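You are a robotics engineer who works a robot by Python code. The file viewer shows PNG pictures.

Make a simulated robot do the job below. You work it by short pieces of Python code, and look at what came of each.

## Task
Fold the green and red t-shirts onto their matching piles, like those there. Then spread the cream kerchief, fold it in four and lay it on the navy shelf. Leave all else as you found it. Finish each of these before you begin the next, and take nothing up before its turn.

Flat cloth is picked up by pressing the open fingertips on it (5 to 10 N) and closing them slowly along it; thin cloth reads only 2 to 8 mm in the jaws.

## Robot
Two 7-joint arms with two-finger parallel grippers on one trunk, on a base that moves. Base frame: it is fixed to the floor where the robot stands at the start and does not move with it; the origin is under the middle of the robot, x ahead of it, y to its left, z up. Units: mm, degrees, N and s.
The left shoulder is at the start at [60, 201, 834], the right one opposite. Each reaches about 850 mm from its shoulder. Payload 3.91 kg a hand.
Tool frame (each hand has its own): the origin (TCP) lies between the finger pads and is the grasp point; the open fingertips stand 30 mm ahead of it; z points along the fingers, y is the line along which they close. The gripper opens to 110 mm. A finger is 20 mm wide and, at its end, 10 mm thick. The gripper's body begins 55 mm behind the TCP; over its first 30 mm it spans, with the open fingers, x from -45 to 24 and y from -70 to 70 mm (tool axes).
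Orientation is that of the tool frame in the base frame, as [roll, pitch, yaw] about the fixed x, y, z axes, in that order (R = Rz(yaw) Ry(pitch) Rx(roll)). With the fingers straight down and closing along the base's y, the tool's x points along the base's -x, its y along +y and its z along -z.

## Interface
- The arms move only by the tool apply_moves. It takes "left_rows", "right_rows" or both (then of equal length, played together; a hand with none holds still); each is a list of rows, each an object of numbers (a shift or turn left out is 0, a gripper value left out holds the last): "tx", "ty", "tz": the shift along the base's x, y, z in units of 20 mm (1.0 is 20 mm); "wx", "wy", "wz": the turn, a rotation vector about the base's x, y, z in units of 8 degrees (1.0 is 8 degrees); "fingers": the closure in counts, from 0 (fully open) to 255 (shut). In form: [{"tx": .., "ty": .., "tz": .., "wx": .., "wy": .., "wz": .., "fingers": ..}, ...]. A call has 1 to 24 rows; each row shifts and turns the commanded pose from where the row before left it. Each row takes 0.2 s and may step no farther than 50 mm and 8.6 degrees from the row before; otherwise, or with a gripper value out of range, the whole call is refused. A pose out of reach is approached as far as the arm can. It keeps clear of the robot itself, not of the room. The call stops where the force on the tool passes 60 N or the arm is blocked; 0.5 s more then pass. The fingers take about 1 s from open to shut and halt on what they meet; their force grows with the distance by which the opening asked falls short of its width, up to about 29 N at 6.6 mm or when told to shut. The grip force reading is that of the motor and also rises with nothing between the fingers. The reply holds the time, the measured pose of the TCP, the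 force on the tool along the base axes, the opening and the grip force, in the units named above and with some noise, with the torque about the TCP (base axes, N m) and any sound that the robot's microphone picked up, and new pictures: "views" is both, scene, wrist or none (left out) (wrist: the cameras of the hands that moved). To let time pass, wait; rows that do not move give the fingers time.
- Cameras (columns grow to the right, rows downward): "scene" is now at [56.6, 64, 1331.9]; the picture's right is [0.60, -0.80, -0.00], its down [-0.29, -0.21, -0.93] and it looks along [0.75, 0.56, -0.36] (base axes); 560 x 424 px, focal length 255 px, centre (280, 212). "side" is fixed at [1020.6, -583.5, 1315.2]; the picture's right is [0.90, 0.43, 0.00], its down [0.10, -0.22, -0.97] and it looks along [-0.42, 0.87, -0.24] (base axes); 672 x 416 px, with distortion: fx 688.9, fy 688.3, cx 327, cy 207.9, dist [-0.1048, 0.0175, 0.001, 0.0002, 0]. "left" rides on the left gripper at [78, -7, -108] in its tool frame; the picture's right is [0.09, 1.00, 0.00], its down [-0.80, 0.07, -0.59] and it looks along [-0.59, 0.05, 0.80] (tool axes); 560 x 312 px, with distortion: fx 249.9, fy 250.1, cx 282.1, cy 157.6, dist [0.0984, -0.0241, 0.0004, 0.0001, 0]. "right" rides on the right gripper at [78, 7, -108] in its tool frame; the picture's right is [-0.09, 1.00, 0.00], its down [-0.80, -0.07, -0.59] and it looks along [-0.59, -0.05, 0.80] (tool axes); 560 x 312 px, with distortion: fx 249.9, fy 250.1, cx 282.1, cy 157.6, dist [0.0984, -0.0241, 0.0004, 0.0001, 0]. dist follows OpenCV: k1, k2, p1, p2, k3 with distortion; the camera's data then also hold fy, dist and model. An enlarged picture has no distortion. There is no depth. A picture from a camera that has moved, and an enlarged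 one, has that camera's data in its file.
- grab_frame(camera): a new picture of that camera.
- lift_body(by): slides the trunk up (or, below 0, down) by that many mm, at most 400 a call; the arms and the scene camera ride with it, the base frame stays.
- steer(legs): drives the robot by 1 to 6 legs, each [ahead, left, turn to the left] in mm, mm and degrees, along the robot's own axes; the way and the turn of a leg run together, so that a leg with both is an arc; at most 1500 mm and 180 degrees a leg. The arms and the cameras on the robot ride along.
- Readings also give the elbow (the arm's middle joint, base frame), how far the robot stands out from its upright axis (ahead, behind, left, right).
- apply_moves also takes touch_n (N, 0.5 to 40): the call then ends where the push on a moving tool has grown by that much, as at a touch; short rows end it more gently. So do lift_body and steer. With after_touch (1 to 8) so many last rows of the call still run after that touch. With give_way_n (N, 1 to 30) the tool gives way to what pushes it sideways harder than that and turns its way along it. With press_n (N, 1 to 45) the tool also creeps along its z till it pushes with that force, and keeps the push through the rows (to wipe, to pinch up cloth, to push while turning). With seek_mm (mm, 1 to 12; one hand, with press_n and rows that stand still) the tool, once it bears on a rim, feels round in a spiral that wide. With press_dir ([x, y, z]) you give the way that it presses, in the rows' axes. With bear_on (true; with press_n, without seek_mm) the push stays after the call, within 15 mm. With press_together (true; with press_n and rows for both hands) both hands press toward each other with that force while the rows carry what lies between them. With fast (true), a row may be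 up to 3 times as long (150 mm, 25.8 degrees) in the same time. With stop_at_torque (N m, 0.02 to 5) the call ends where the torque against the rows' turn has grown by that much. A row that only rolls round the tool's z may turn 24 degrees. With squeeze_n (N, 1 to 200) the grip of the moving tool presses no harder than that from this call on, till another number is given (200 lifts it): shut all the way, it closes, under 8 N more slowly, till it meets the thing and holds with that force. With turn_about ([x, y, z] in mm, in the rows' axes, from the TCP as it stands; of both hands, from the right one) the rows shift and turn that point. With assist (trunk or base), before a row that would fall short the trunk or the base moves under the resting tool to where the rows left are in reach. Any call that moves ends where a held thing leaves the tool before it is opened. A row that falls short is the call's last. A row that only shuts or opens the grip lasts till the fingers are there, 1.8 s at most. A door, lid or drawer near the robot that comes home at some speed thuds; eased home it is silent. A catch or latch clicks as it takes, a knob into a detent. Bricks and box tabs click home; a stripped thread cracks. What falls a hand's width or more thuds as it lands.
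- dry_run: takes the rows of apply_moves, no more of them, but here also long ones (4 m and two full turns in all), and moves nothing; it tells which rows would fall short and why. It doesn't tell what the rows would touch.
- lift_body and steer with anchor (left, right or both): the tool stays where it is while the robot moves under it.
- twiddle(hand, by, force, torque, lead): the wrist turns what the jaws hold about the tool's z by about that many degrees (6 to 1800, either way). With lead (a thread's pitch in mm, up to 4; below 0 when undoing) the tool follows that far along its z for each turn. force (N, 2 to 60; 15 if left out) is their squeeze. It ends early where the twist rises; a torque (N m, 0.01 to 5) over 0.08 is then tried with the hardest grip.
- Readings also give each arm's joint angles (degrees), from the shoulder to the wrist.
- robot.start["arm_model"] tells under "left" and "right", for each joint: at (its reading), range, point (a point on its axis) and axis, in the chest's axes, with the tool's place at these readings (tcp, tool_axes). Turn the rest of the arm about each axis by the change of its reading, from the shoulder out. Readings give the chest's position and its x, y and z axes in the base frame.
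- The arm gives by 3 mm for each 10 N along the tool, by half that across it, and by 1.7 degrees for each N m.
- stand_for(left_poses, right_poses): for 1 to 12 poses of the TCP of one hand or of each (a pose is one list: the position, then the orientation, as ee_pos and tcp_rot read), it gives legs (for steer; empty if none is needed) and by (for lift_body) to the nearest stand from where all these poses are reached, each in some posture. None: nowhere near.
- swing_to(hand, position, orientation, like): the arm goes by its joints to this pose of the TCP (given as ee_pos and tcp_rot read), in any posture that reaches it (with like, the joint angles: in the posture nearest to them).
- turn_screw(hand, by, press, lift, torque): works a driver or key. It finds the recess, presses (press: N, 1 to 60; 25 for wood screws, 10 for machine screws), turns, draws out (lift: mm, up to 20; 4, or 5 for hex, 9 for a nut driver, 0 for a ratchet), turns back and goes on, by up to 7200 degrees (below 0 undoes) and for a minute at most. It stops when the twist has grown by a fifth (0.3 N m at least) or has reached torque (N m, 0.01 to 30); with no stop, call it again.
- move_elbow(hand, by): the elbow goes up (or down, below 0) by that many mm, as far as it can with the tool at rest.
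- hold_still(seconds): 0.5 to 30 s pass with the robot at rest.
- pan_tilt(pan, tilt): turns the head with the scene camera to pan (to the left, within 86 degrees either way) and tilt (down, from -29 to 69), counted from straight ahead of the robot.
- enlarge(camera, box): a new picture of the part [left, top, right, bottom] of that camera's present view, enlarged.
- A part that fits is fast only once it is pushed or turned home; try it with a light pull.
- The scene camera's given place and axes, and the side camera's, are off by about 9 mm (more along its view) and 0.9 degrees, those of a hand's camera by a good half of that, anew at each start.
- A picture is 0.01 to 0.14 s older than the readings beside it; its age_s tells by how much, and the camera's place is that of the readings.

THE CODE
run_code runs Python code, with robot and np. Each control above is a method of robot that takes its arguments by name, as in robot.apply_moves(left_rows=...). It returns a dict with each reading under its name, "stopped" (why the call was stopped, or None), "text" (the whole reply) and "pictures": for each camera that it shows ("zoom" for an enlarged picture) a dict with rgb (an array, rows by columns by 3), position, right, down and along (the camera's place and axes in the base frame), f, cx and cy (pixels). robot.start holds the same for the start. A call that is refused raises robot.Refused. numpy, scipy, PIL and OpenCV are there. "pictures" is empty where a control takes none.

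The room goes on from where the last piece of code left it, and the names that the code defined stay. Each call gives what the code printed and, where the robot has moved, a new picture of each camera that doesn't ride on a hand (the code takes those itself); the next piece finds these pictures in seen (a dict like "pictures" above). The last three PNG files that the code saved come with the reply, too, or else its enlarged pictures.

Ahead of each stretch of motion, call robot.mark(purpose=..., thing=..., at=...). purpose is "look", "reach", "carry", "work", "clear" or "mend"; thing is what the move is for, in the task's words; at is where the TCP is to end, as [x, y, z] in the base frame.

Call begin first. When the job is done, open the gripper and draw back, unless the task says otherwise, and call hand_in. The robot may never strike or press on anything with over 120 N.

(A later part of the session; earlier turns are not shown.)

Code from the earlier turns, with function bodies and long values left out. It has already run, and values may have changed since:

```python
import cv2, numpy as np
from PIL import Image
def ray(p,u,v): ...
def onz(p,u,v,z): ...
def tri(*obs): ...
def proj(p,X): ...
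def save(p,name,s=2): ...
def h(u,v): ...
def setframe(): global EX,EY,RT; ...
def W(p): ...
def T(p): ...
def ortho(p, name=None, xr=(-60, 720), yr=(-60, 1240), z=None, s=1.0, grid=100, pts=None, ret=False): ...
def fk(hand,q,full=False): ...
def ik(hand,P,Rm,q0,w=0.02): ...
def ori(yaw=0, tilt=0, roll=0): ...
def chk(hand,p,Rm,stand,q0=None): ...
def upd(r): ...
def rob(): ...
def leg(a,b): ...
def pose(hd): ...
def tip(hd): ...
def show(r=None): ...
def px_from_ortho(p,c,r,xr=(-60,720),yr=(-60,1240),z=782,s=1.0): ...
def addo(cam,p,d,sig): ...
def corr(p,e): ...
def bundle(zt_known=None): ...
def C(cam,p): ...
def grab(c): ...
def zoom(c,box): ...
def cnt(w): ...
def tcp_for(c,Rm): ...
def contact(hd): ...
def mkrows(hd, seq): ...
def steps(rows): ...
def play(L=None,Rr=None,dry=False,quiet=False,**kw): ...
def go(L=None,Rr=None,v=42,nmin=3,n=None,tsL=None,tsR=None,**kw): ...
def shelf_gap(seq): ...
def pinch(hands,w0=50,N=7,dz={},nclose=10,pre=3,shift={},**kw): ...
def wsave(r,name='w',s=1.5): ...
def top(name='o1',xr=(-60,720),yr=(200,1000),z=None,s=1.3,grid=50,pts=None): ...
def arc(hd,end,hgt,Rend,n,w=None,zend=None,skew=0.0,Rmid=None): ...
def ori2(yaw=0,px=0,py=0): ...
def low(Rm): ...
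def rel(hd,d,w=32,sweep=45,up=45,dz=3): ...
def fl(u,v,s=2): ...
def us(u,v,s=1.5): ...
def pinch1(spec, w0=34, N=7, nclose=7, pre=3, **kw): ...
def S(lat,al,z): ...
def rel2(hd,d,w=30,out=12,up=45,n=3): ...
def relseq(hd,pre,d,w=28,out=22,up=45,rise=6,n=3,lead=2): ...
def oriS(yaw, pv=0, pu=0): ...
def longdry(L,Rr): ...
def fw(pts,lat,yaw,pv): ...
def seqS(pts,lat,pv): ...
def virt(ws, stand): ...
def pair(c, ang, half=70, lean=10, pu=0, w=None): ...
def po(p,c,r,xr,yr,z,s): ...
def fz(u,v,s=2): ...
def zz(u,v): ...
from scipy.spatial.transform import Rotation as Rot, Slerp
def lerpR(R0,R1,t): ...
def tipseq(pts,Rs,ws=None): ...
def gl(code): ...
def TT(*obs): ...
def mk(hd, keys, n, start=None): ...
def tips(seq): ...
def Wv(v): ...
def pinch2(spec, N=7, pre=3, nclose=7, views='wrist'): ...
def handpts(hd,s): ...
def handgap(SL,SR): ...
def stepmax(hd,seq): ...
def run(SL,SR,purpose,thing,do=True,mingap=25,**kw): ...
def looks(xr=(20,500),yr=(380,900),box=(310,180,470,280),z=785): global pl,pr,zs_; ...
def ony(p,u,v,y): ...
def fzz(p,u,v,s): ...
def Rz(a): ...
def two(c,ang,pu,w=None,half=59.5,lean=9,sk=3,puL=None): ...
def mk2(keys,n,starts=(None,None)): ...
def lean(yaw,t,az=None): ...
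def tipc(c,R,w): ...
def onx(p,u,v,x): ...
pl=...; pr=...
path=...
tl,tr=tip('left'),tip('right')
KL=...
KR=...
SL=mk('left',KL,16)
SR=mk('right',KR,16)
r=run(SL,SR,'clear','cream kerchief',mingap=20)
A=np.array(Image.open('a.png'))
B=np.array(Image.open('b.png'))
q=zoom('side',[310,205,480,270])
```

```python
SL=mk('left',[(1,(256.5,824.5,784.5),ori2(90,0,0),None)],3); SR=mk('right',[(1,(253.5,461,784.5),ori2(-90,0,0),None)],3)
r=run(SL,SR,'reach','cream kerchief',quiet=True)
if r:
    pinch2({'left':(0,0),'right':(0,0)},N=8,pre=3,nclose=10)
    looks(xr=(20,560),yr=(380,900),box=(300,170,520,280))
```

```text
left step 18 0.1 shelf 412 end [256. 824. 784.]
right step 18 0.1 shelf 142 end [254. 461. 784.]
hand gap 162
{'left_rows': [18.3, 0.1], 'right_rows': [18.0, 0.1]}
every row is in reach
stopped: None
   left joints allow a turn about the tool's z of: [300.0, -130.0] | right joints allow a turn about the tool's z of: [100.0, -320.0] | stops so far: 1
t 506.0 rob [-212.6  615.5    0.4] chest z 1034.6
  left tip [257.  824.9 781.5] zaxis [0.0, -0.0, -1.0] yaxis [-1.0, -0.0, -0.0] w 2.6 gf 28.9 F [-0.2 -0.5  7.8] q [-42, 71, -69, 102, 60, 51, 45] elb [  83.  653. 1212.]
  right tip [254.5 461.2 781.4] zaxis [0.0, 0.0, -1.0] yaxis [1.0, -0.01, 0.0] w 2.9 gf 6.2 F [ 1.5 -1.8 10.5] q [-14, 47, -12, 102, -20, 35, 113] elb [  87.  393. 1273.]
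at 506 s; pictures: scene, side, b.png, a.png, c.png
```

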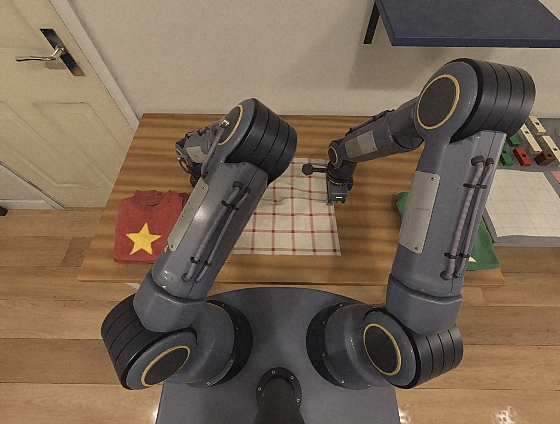

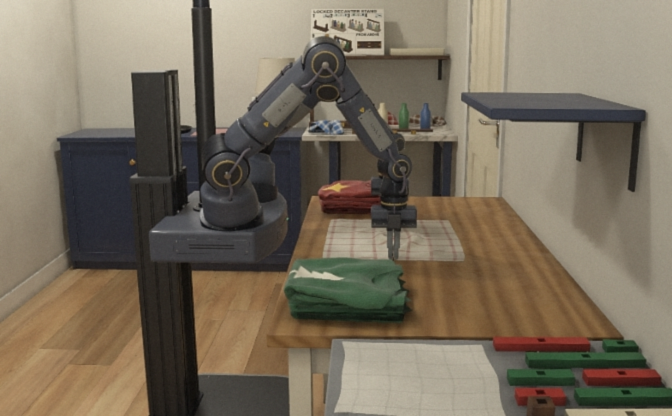

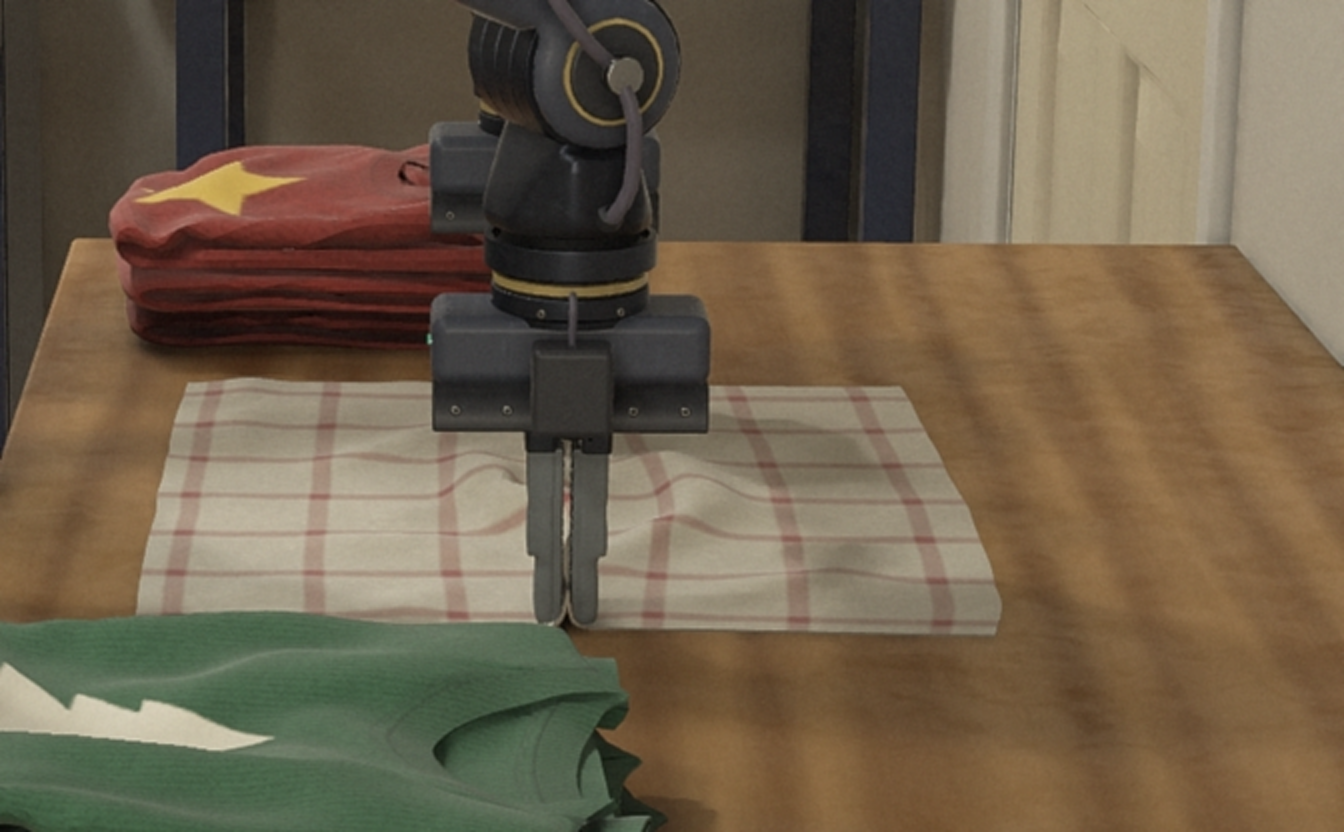

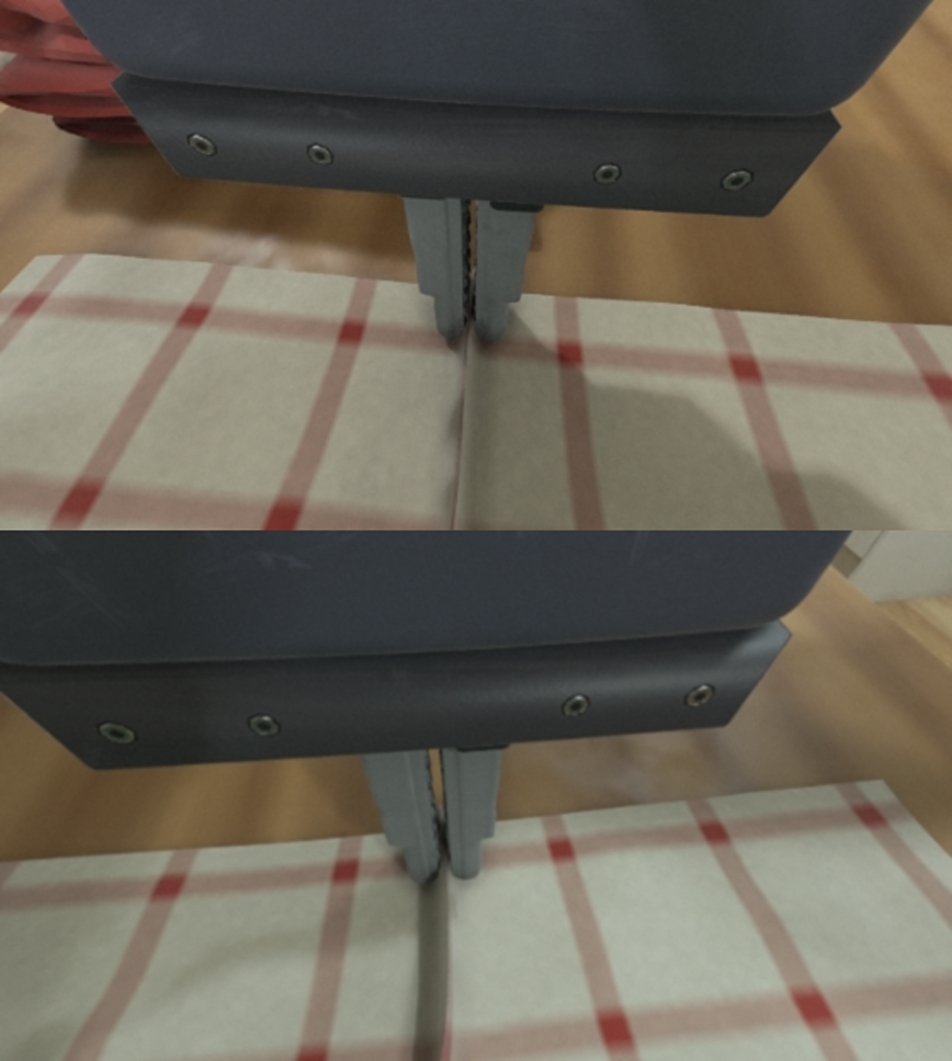

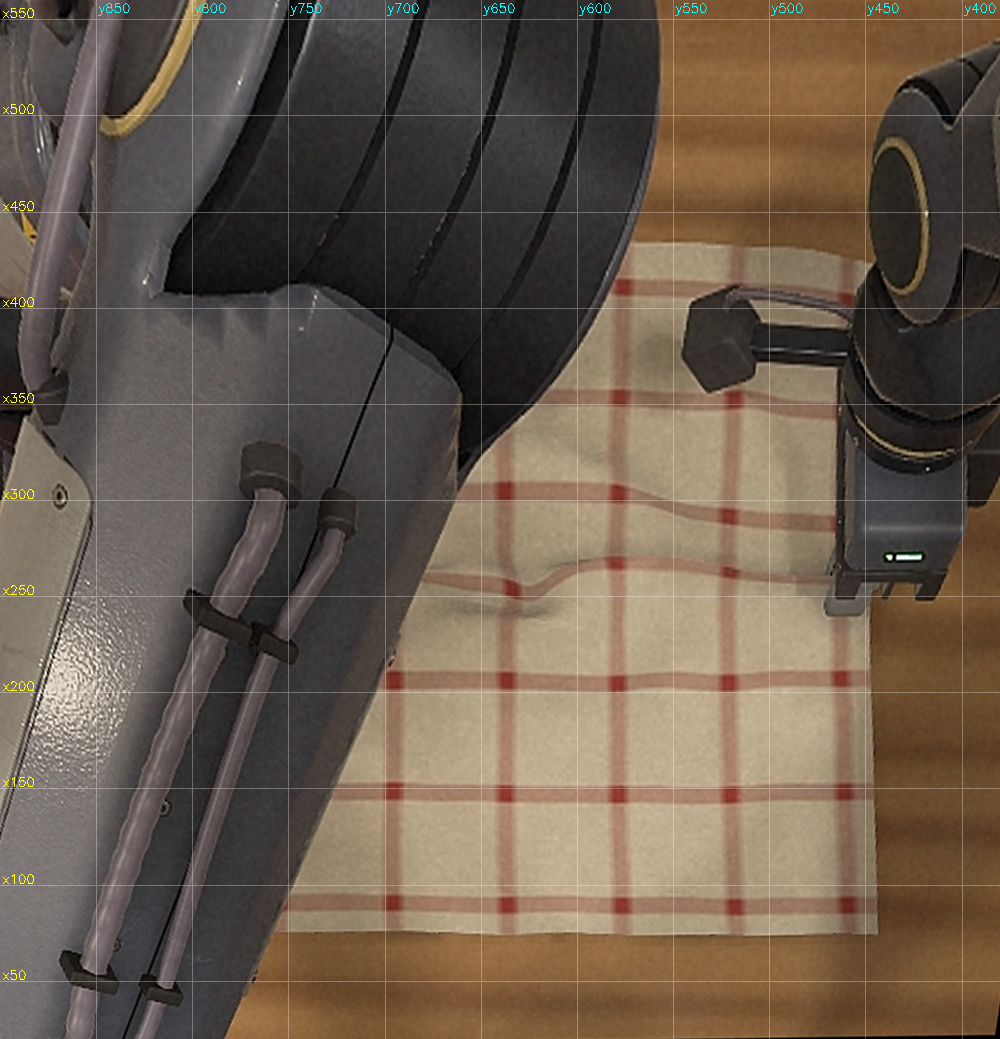

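```python
path=[(0.15,(256,793),0),(0.55,(295,890),10),(1,(362,984),25)]
SL=mk('left',[(t,(x+1,825.5,z),ori2(90,px,0),None) for t,(x,z),px in path],13)
SR=mk('right',[(t,(x-1,460.5,z),ori2(-90,px,0),None) for t,(x,z),px in path],13)
r=run(SL,SR,'work','cream kerchief',mingap=20)
if r:
    zs_=zoom('side',[360,130,500,270]); save(zs_,'b',2)
    zc=zoom('scene',[200,70,380,220]); save(zc,'a',2)
    pl=grab('left'); pr=grab('right'); save(np.vstack([pl['rgb'][::-1,::-1],pr['rgb'][::-1,::-1]]),'c',1.7)
```

```text
left step 25 2.6 shelf 348 end [363. 826. 984.]
right step 25 2.6 shelf 75 end [361. 460. 984.]
hand gap 164
{'left_rows': [24.9, 2.6], 'right_rows': [24.9, 2.6]}
every row is in reach
stopped: None
   left joints allow a turn about the tool's z of: [290.0, -130.0] | right joints allow a turn about the tool's z of: [100.0, -310.0] | stops so far: 1
t 509.6 rob [-212.6  615.5    0.4] chest z 1034.9
  left tip [361.9 825.3 980.7] zaxis [0.42, -0.0, -0.91] yaxis [-0.91, 0.0, -0.42] w 2.6 gf 28.9 F [ 0.6 -0.2 -0.5] q [-55, 56, -85, 94, 56, 52, 50] elb [  10.  667. 1290.]
  right tip [360.2 459.6 980.7] zaxis [0.42, 0.0, -0.91] yaxis [0.91, 0.0, 0.42] w 2.9 gf 6.2 F [-1.2 -0.  -1.9] q [-25, 28, -16, 94, -25, 40, 114] elb [  -6.  377. 1338.]
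at 511 s; pictures: scene, side, b.png, a.png, c.png
```

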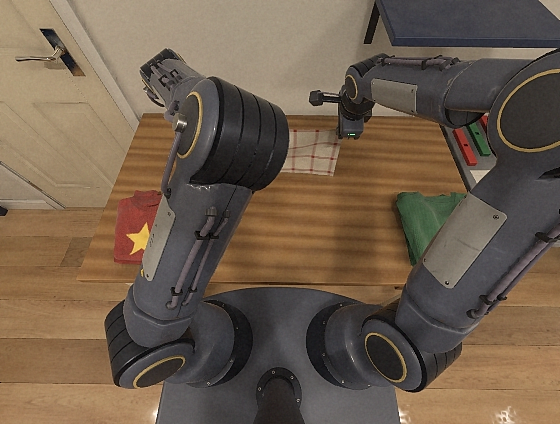

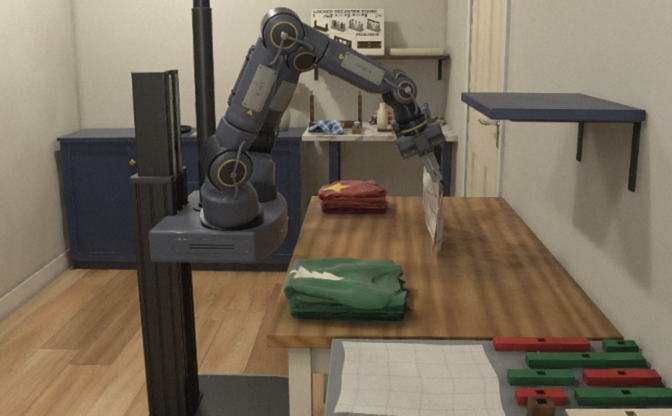

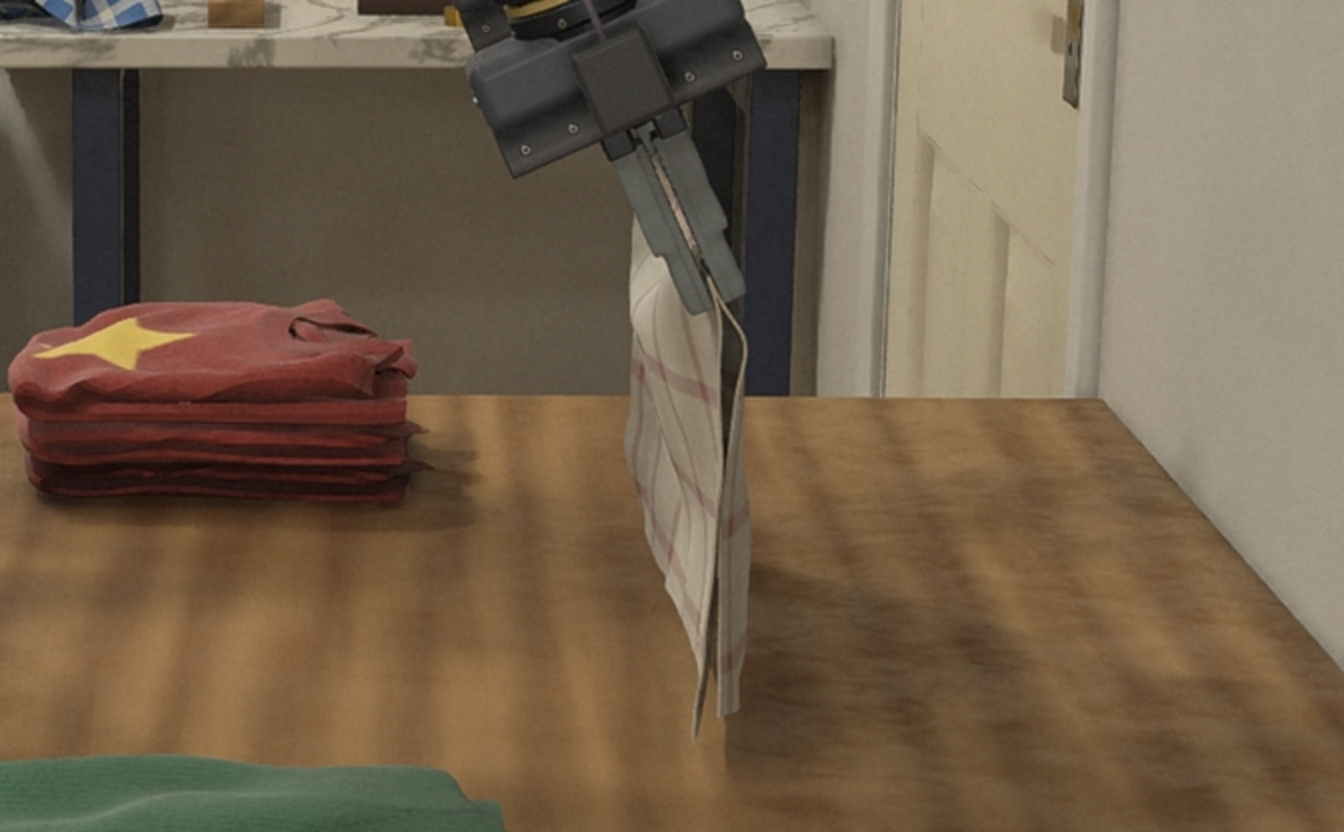

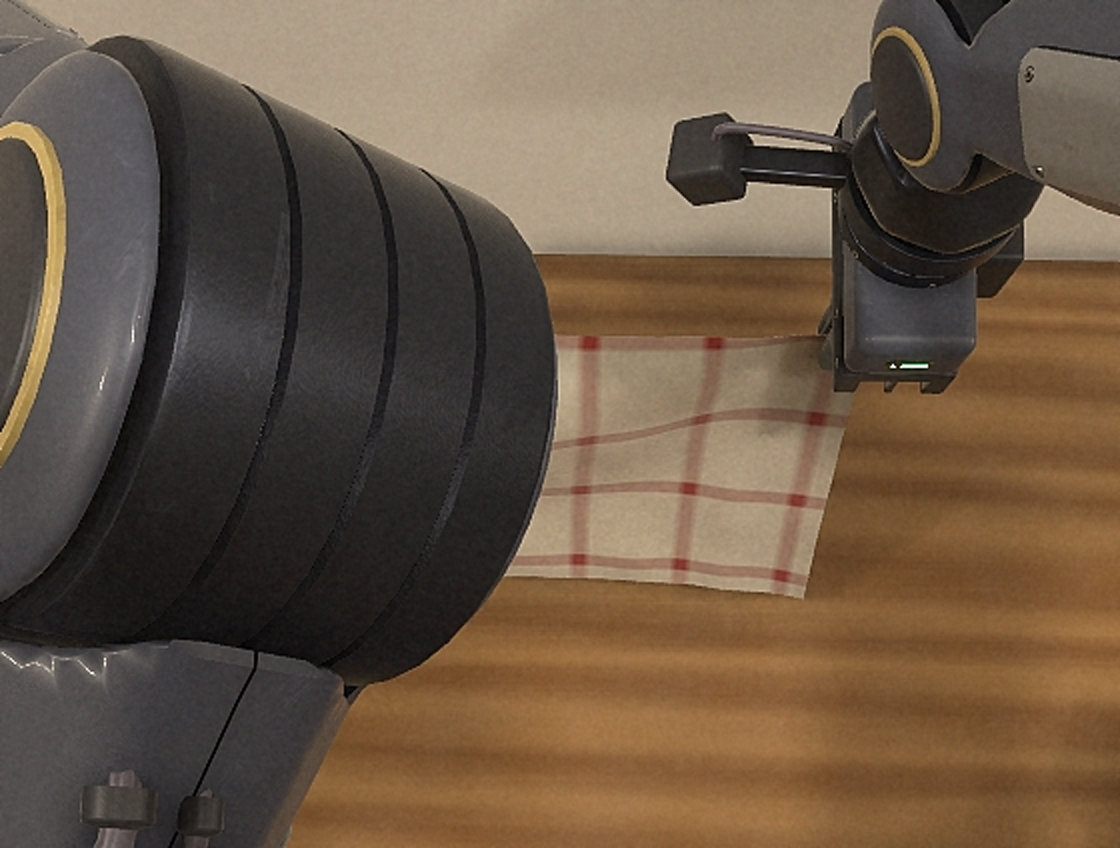

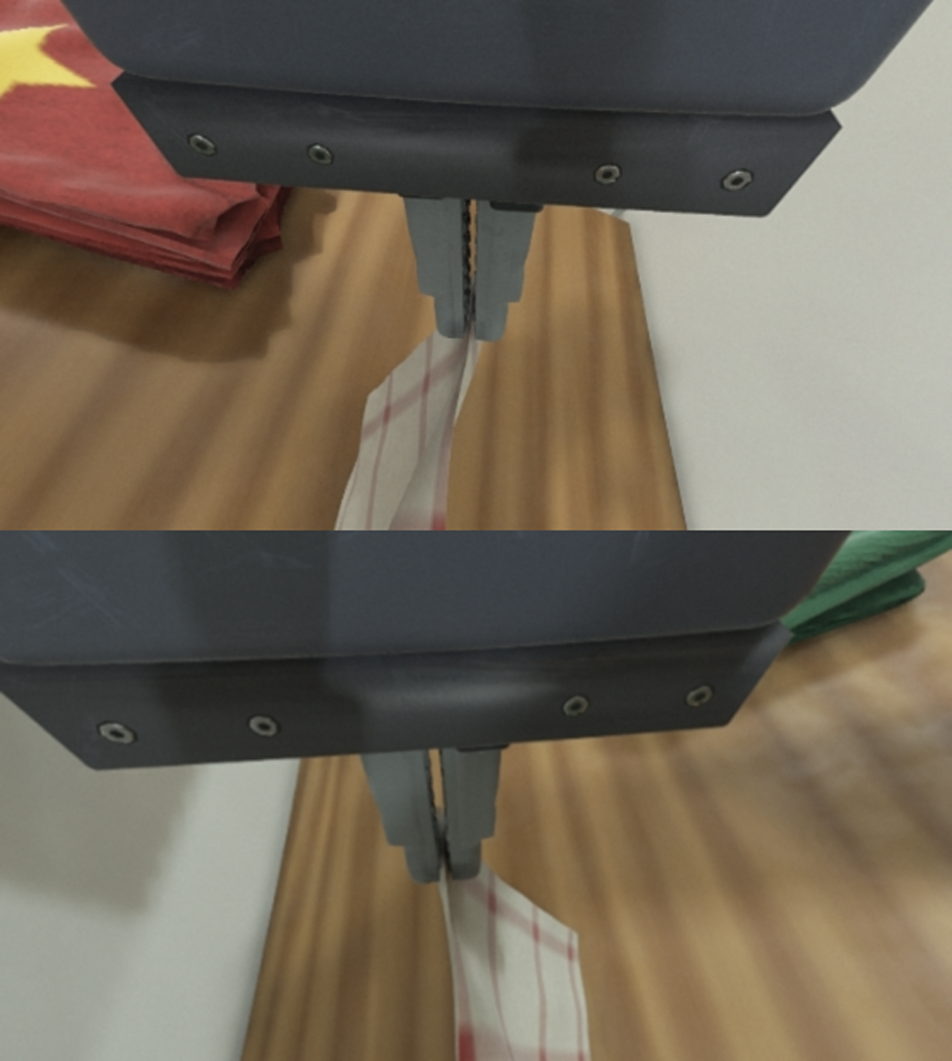

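```python
show()
zs_=zoom('side',[360,130,500,270]); save(zs_,'b',2)
print('tip px',proj(zs_,W([tip('right')]))*2)
for uv,y in (((695,738),447),((720,715),447),((738,712),460),((626,445),838)): print(uv,ony(zs_,uv[0]/2,uv[1]/2,y))
print([ (j['range']) for j in robot.start['arm_model']['right']['joints']] if 'joints' in robot.start['arm_model']['right'] else robot.start['arm_model']['right'])
```

```text
t 509.6 rob [-212.6  615.5    0.4] chest z 1034.9
  left tip [361.9 825.3 980.7] zaxis [0.42, -0.0, -0.91] yaxis [-0.91, 0.0, -0.42] w 2.6 gf 28.9 F [ 0.6 -0.2 -0.5] q [-55, 56, -85, 94, 56, 52, 50] elb [  10.  667. 1290.]
  right tip [360.2 459.6 980.7] zaxis [0.42, 0.0, -0.91] yaxis [0.91, 0.0, 0.42] w 2.9 gf 6.2 F [-1.2 -0.  -1.9] q [-25, 28, -16, 94, -25, 40, 114] elb [  -6.  377. 1338.]
tip px [[713.1 295. ]]
(695, 738) [357.6 447.  793.8]
(720, 715) [367.7 447.  804. ]
(738, 712) [376.7 460.  801.4]
(626, 445) [360.2 838.  825.6]
{'at': [-48.49, 42.94, -10.11, 37.96, -9.0, 112.42, 37.73], 'range': [[-129.0, 129.0], [-84.0, 118.0], [-147.0, 147.0], [2.0, 152.0], [-164.0, 164.0], [-115.0, 115.0], [-172.0, 172.0]], 'point': [[58.9, -147.0, -151.0], [58.6, -202.4, 0.1], [104.2, -179.3, 87.7], [210.7, -125.6, 292.0], [283.6, -69.1, 330.3], [438.5, 50.8, 411.8], [438.6, 50.9, 341.8]], 'axis': [[0.0016, 0.344, -0.939], [-0.7493, 0.6223, 0.2267], [0.45, 0.2271, 0.8637], [-0.6523, 0.7441, 0.1442], [0.73, 0.5656, 0.3838], [-0.6124, 0.7906, -0.0003], [0.0022, 0.0013, -1.0]], 'slides': [False, False, False, False, False, False, False], 'tcp': [438.9, 51.1, 206.8], 'tool_axes': [[-1.0, -0.0005, -0.0022], [-0.0005, 1.0, 0.0013], [0.0022, 0.0013, -1.0]]}
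at 511 s; pictures: b.png
```

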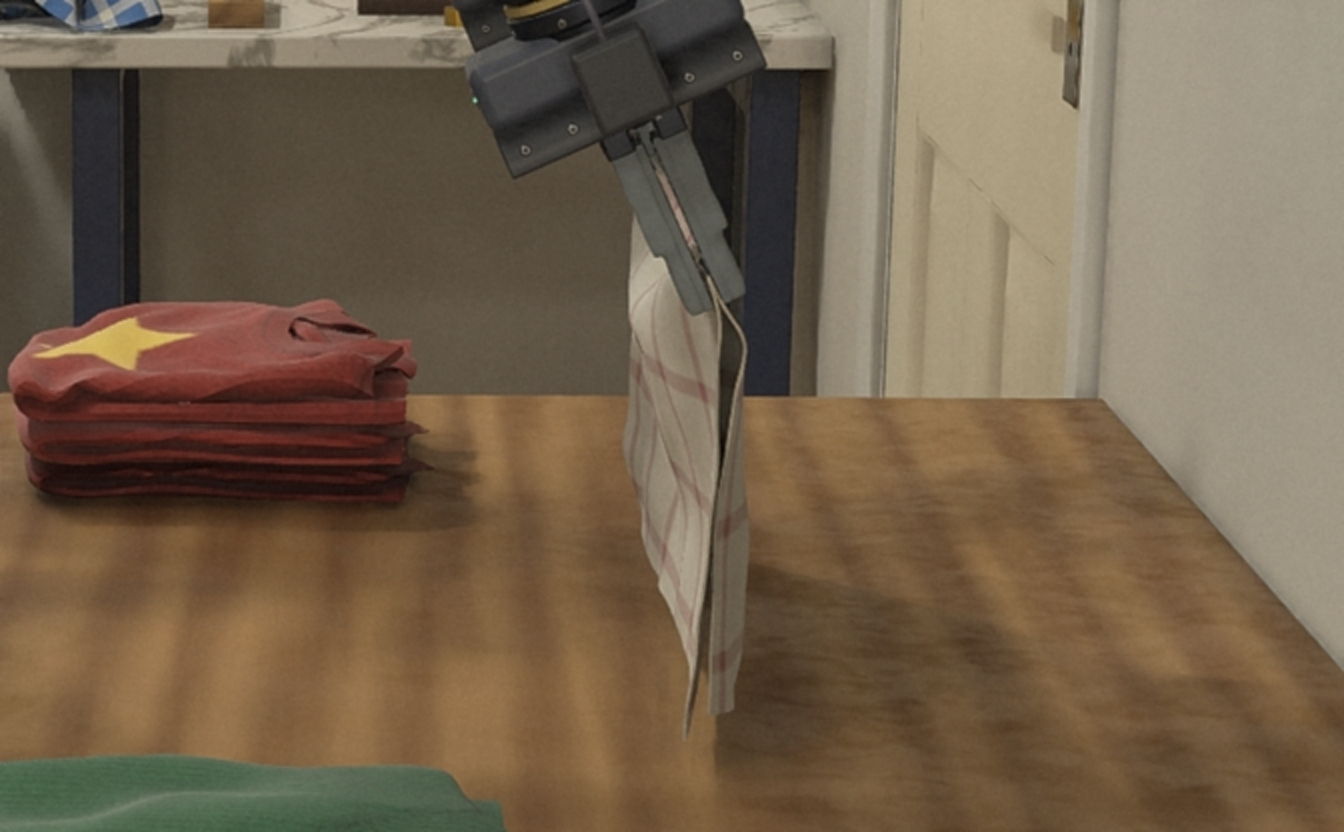

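```python
path=[(0.16,(343,970),27),(0.38,(290,942),29),(0.7,(212,870),25),(1,(150,810),18)]
SL=mk('left',[(t,(x+0.5,825.3,z),ori2(90,px,0),None) for t,(x,z),px in path],14)
SR=mk('right',[(t,(x-0.5,459.8,z),ori2(-90,px,0),None) for t,(x,z),px in path],14)
r=run(SL,SR,'work','cream kerchief',mingap=20)
if r: looks(xr=(60,460),yr=(400,880),box=(320,180,480,280))
```

```text
left step 26 1.7 shelf 352 end [150. 825. 810.]
right step 26 1.7 shelf 81 end [150. 460. 810.]
hand gap 165
{'left_rows': [25.8, 1.7], 'right_rows': [25.8, 1.7]}
every row is in reach
stopped: None
   left joints allow a turn about the tool's z of: [170.0, -240.0] | right joints allow a turn about the tool's z of: [150.0, -110.0] | stops so far: 1
t 514.5 rob [-212.6  615.5    0.4] chest z 1034.2
  left tip [150.4 825.5 810.2] zaxis [0.31, 0.0, -0.95] yaxis [-0.95, -0.0, -0.31] w 2.6 gf 29.5 F [ 0.5 -0.  -0.3] q [-52, 48, -65, 139, 104, 23, -9] elb [   3.  707. 1313.]
  right tip [149.6 460.5 809.5] zaxis [0.31, -0.01, -0.95] yaxis [0.95, 0.0, 0.31] w 2.9 gf 6.3 F [-0.7  0.1 -1.2] q [-51, 41, -46, 139, -48, -6, 152] elb [ -11.  490. 1332.]
at 514 s; pictures: scene, side, b.png, a.png, c.png
```

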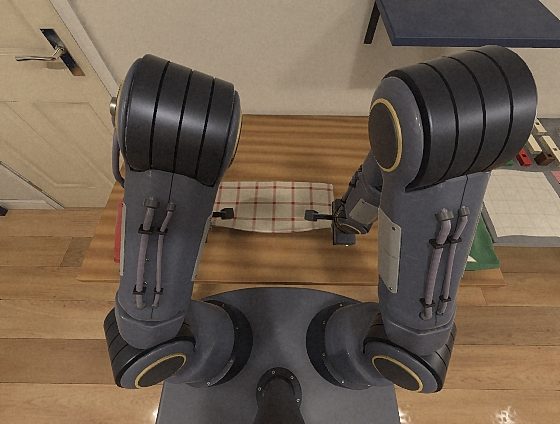

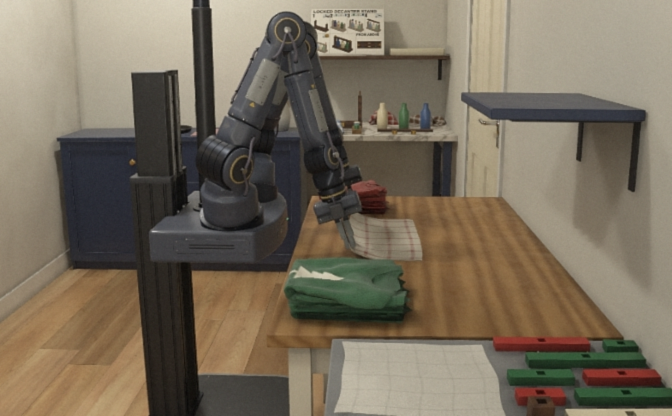

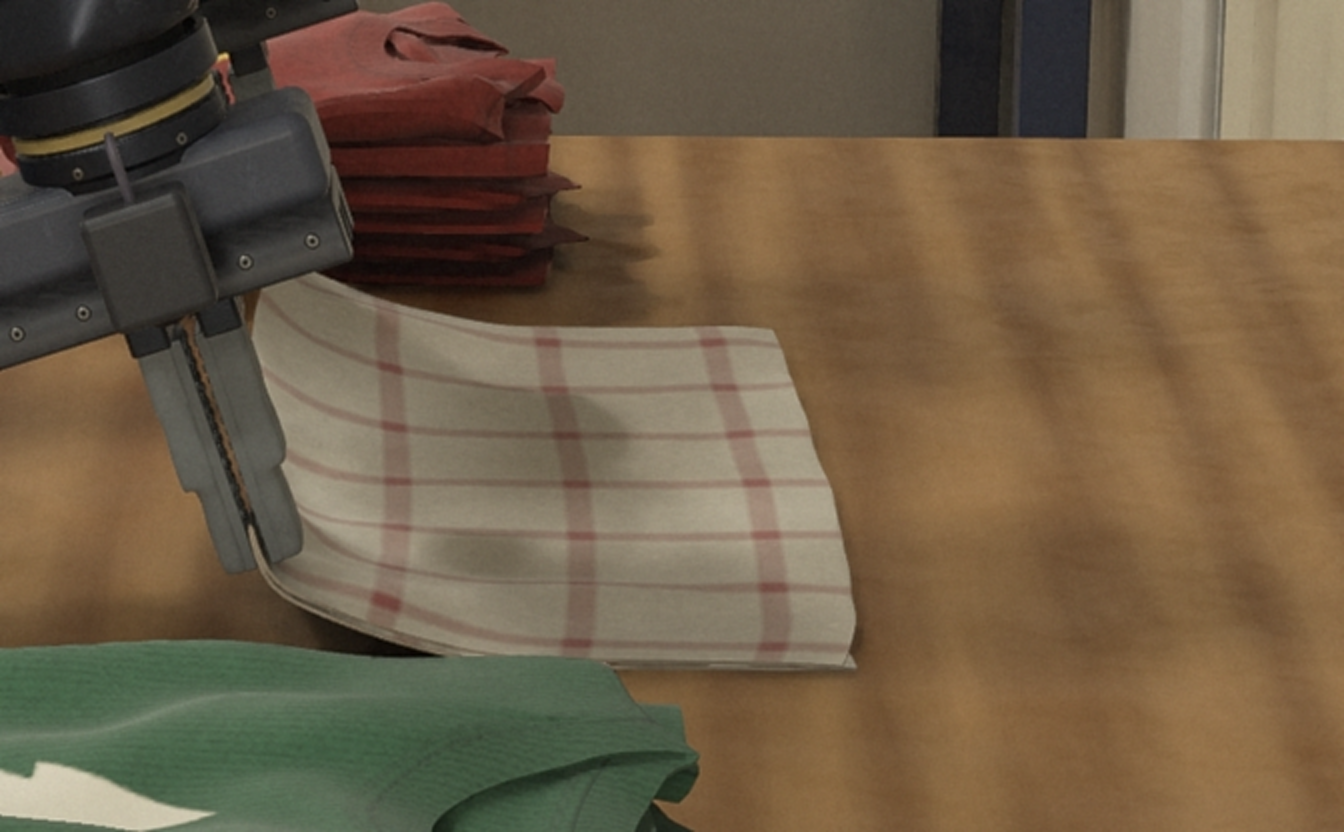

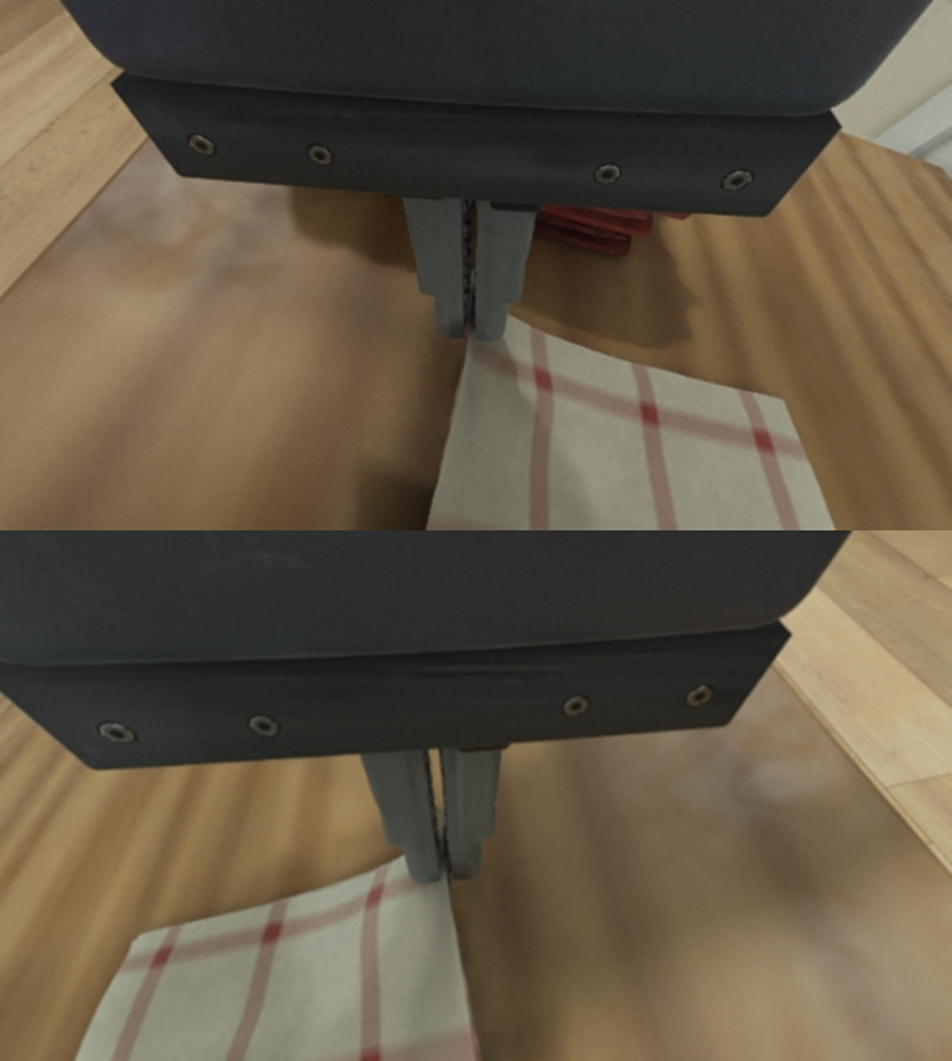

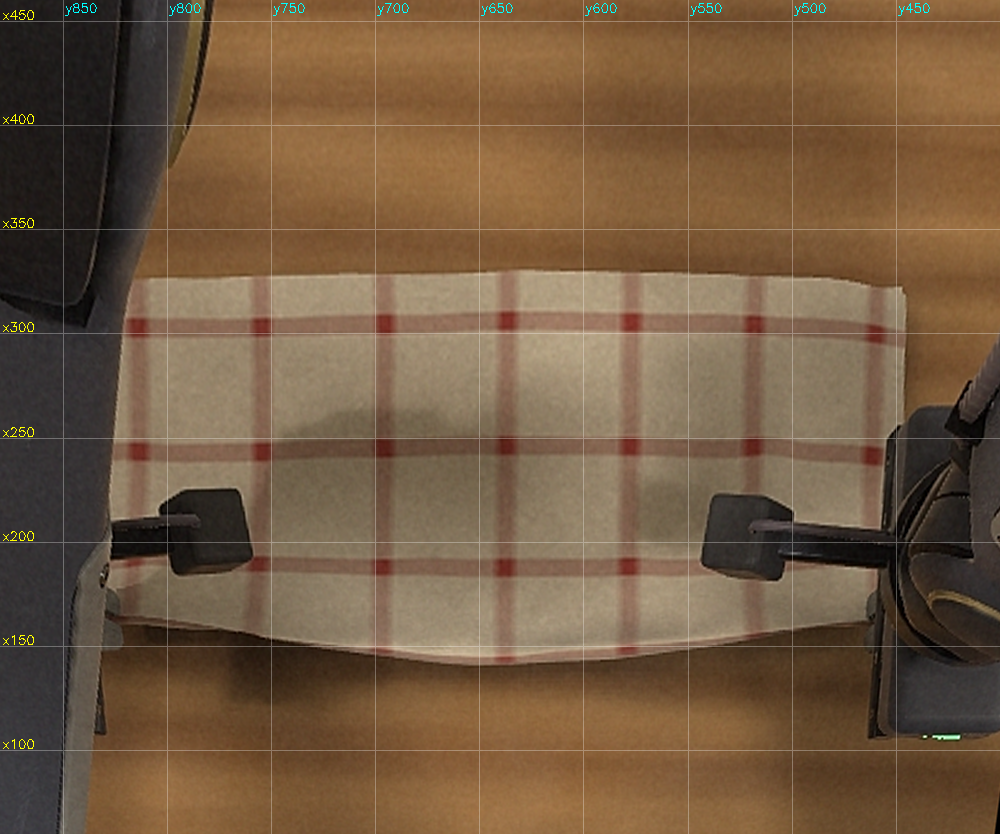

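```python
def pair(c,a,tilt,half,ln,oL,oR,w=None):
    # a: azimuth of the line right->left hand; oL/oR: yaw of each hand less a; tilt: fingers lean toward azimuth a-90
    u=np.array([np.cos(np.radians(a)),np.sin(np.radians(a)),0]); c=np.array(c,float)
    Rt=Rot.from_rotvec(-u*np.radians(tilt)).as_matrix()
    return (c+half*u,Rt@lean(a+oL,ln,a+180),w),(c-half*u,Rt@lean(a+oR,ln,a),w)
print(pair((0,0,0),90,40,79,9,-180,0)[0][1][:,2],pair((0,0,0),90,40,79,9,-180,0)[1][1][:,2])
def seqs(keys):
    L=[(tcp_for(k[0][0],k[0][1]),k[0][1],None) for k in keys]; R=[(tcp_for(k[1][0],k[1][1]),k[1][1],None) for k in keys]; return L,R
off=np.array([-53,216,-110])
def test(a0,oL,oR,mids,ln0=3):
    K=[(((170,815,860),ori2(90,5,0)),((170,470,860),ori2(-90,5,0)))]
    p=pair((235,642,830),a0,0,79,ln0,oL,oR)
    for f,yl,yr in mids:
        K.append(((np.array(K[0][0][0])*(1-f)+p[0][0]*f,ori2(yl,0,0)),(np.array(K[0][1][0])*(1-f)+p[1][0]*f,ori2(yr,0,0))))
    K+=[p,pair((235,642,781),a0,0,79,ln0,oL,oR),pair((250,642,980),a0,0,79,7,oL,oR),pair((300,630,1080),(a0+90)/2,15,79,9,oL,oR),pair((350,600,1200),90,45,79,9,oL,oR),pair((380,560,1285),90,60,79,9,oL,oR),
        pair(np.array((622,260,1395))+off,90,72,79,9,oL,oR),pair(np.array((530,260,1310))+off,90,55,79,9,oL,oR),pair(np.array((440,260,1225))+off,90,40,79,9,oL,oR)]
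    L,R=seqs(K); print('gap',handgap(L,R)); play(L,R,dry=True)
print('X'); test(180,-180,0,[(0.33,60,0),(0.66,30,90)])
print('Y'); test(180,-180,-180,[(0.33,60,-60),(0.66,30,-30)],5)
print("Y'"); test(0,180,0,[(0.33,120,-60),(0.66,150,-30)])
q=grab('side'); print(ony(q,180,200,560),ony(q,178,330,560))
```

```text
[ 0.6 -0.2 -0.8] [ 0.6  0.2 -0.8]
X
gap [145, 84, 20, 41, 41, 60, 70, 70, 70, 70, 70, 70]
{'left_rows': [204.6, 53.6], 'right_rows': [204.6, 90.1]}
every row is in reach
Y
gap [145, 55, 6, 20, 20, 27, 36, 36, 36, 36, 36, 36]
{'left_rows': [204.6, 53.6], 'right_rows': [204.6, 53.6]}
every row is in reach
Y'
gap [145, 82, 17, 41, 41, 60, 70, 70, 70, 70, 70, 70]
{'left_rows': [204.6, 53.6], 'right_rows': [204.6, 53.6]}
every row is in reach
[-304.8  560.   900.8] [-333.  560.  527.]
at 514 s; pictures: scene, side
```

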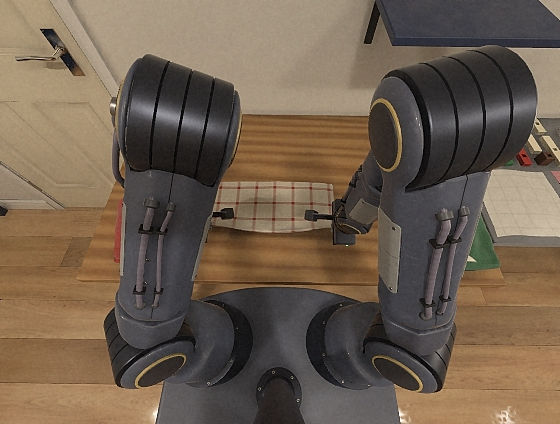

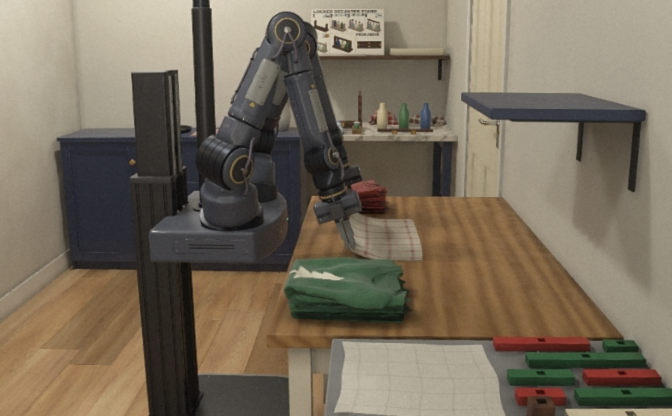

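```python
tl,tr=tip('left'),tip('right')
pL,pR=pair((235,642,822),0,0,79,3,180,0,50)
KL=[(0.05,tl+[-1,0,-2],ori2(90,18,0),4),(0.16,tl+[-13,0,-5],ori2(90,16,0),22),(0.3,tl+[-26,0,32],ori2(94,8,0),40),(0.55,(215,795,866),ori2(128,0,0),50),(0.8,(300,700,852),ori2(164,-2,0),50),(1,)+pL]
KR=[(0.05,tr+[-1,0,-2],ori2(-90,18,0),4),(0.16,tr+[-13,0,-5],ori2(-90,16,0),22),(0.3,tr+[-26,0,32],ori2(-86,8,0),40),(0.55,(135,490,862),ori2(-52,2,0),50),(0.8,(148,580,850),ori2(-16,2,0),50),(1,)+pR]
SL=mk('left',KL,21); SR=mk('right',KR,21)
r=run(SL,SR,'reach','cream kerchief',mingap=20)
if r: looks(xr=(60,460),yr=(400,880),box=(320,180,480,280))
```

```text
left step 28 6.9 shelf 225 end [314. 642. 822.]
right step 21 6.9 shelf 234 end [156. 642. 822.]
hand gap 32
{'left_rows': [28.0, 6.9], 'right_rows': [21.3, 6.9]}
every row is in reach
stopped: None
   left joints allow a turn about the tool's z of: [360.0, 0.0] | right joints allow a turn about the tool's z of: [10.0, -260.0] | stops so far: 1
t 521.8 rob [-212.6  615.5    0.4] chest z 1034.9
  left tip [313.9 642.2 821.6] zaxis [-0.05, 0.0, -1.0] yaxis [-0.0, -1.0, -0.0] w 48.9 gf 0.1 F [-0.  -0.5 -0.5] q [-52, 75, -61, 77, 45, 65, 173] elb [  51.  607. 1204.]
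  right tip [155.7 641.6 822.3] zaxis [0.05, 0.0, -1.0] yaxis [0.0, 1.0, 0.0] w 48.6 gf 0.1 F [0.  0.  0.1] q [5, 67, 57, 110, -78, 73, 94] elb [ 158.  344. 1150.]
at 522 s; pictures: scene, side, b.png, a.png, c.png
```

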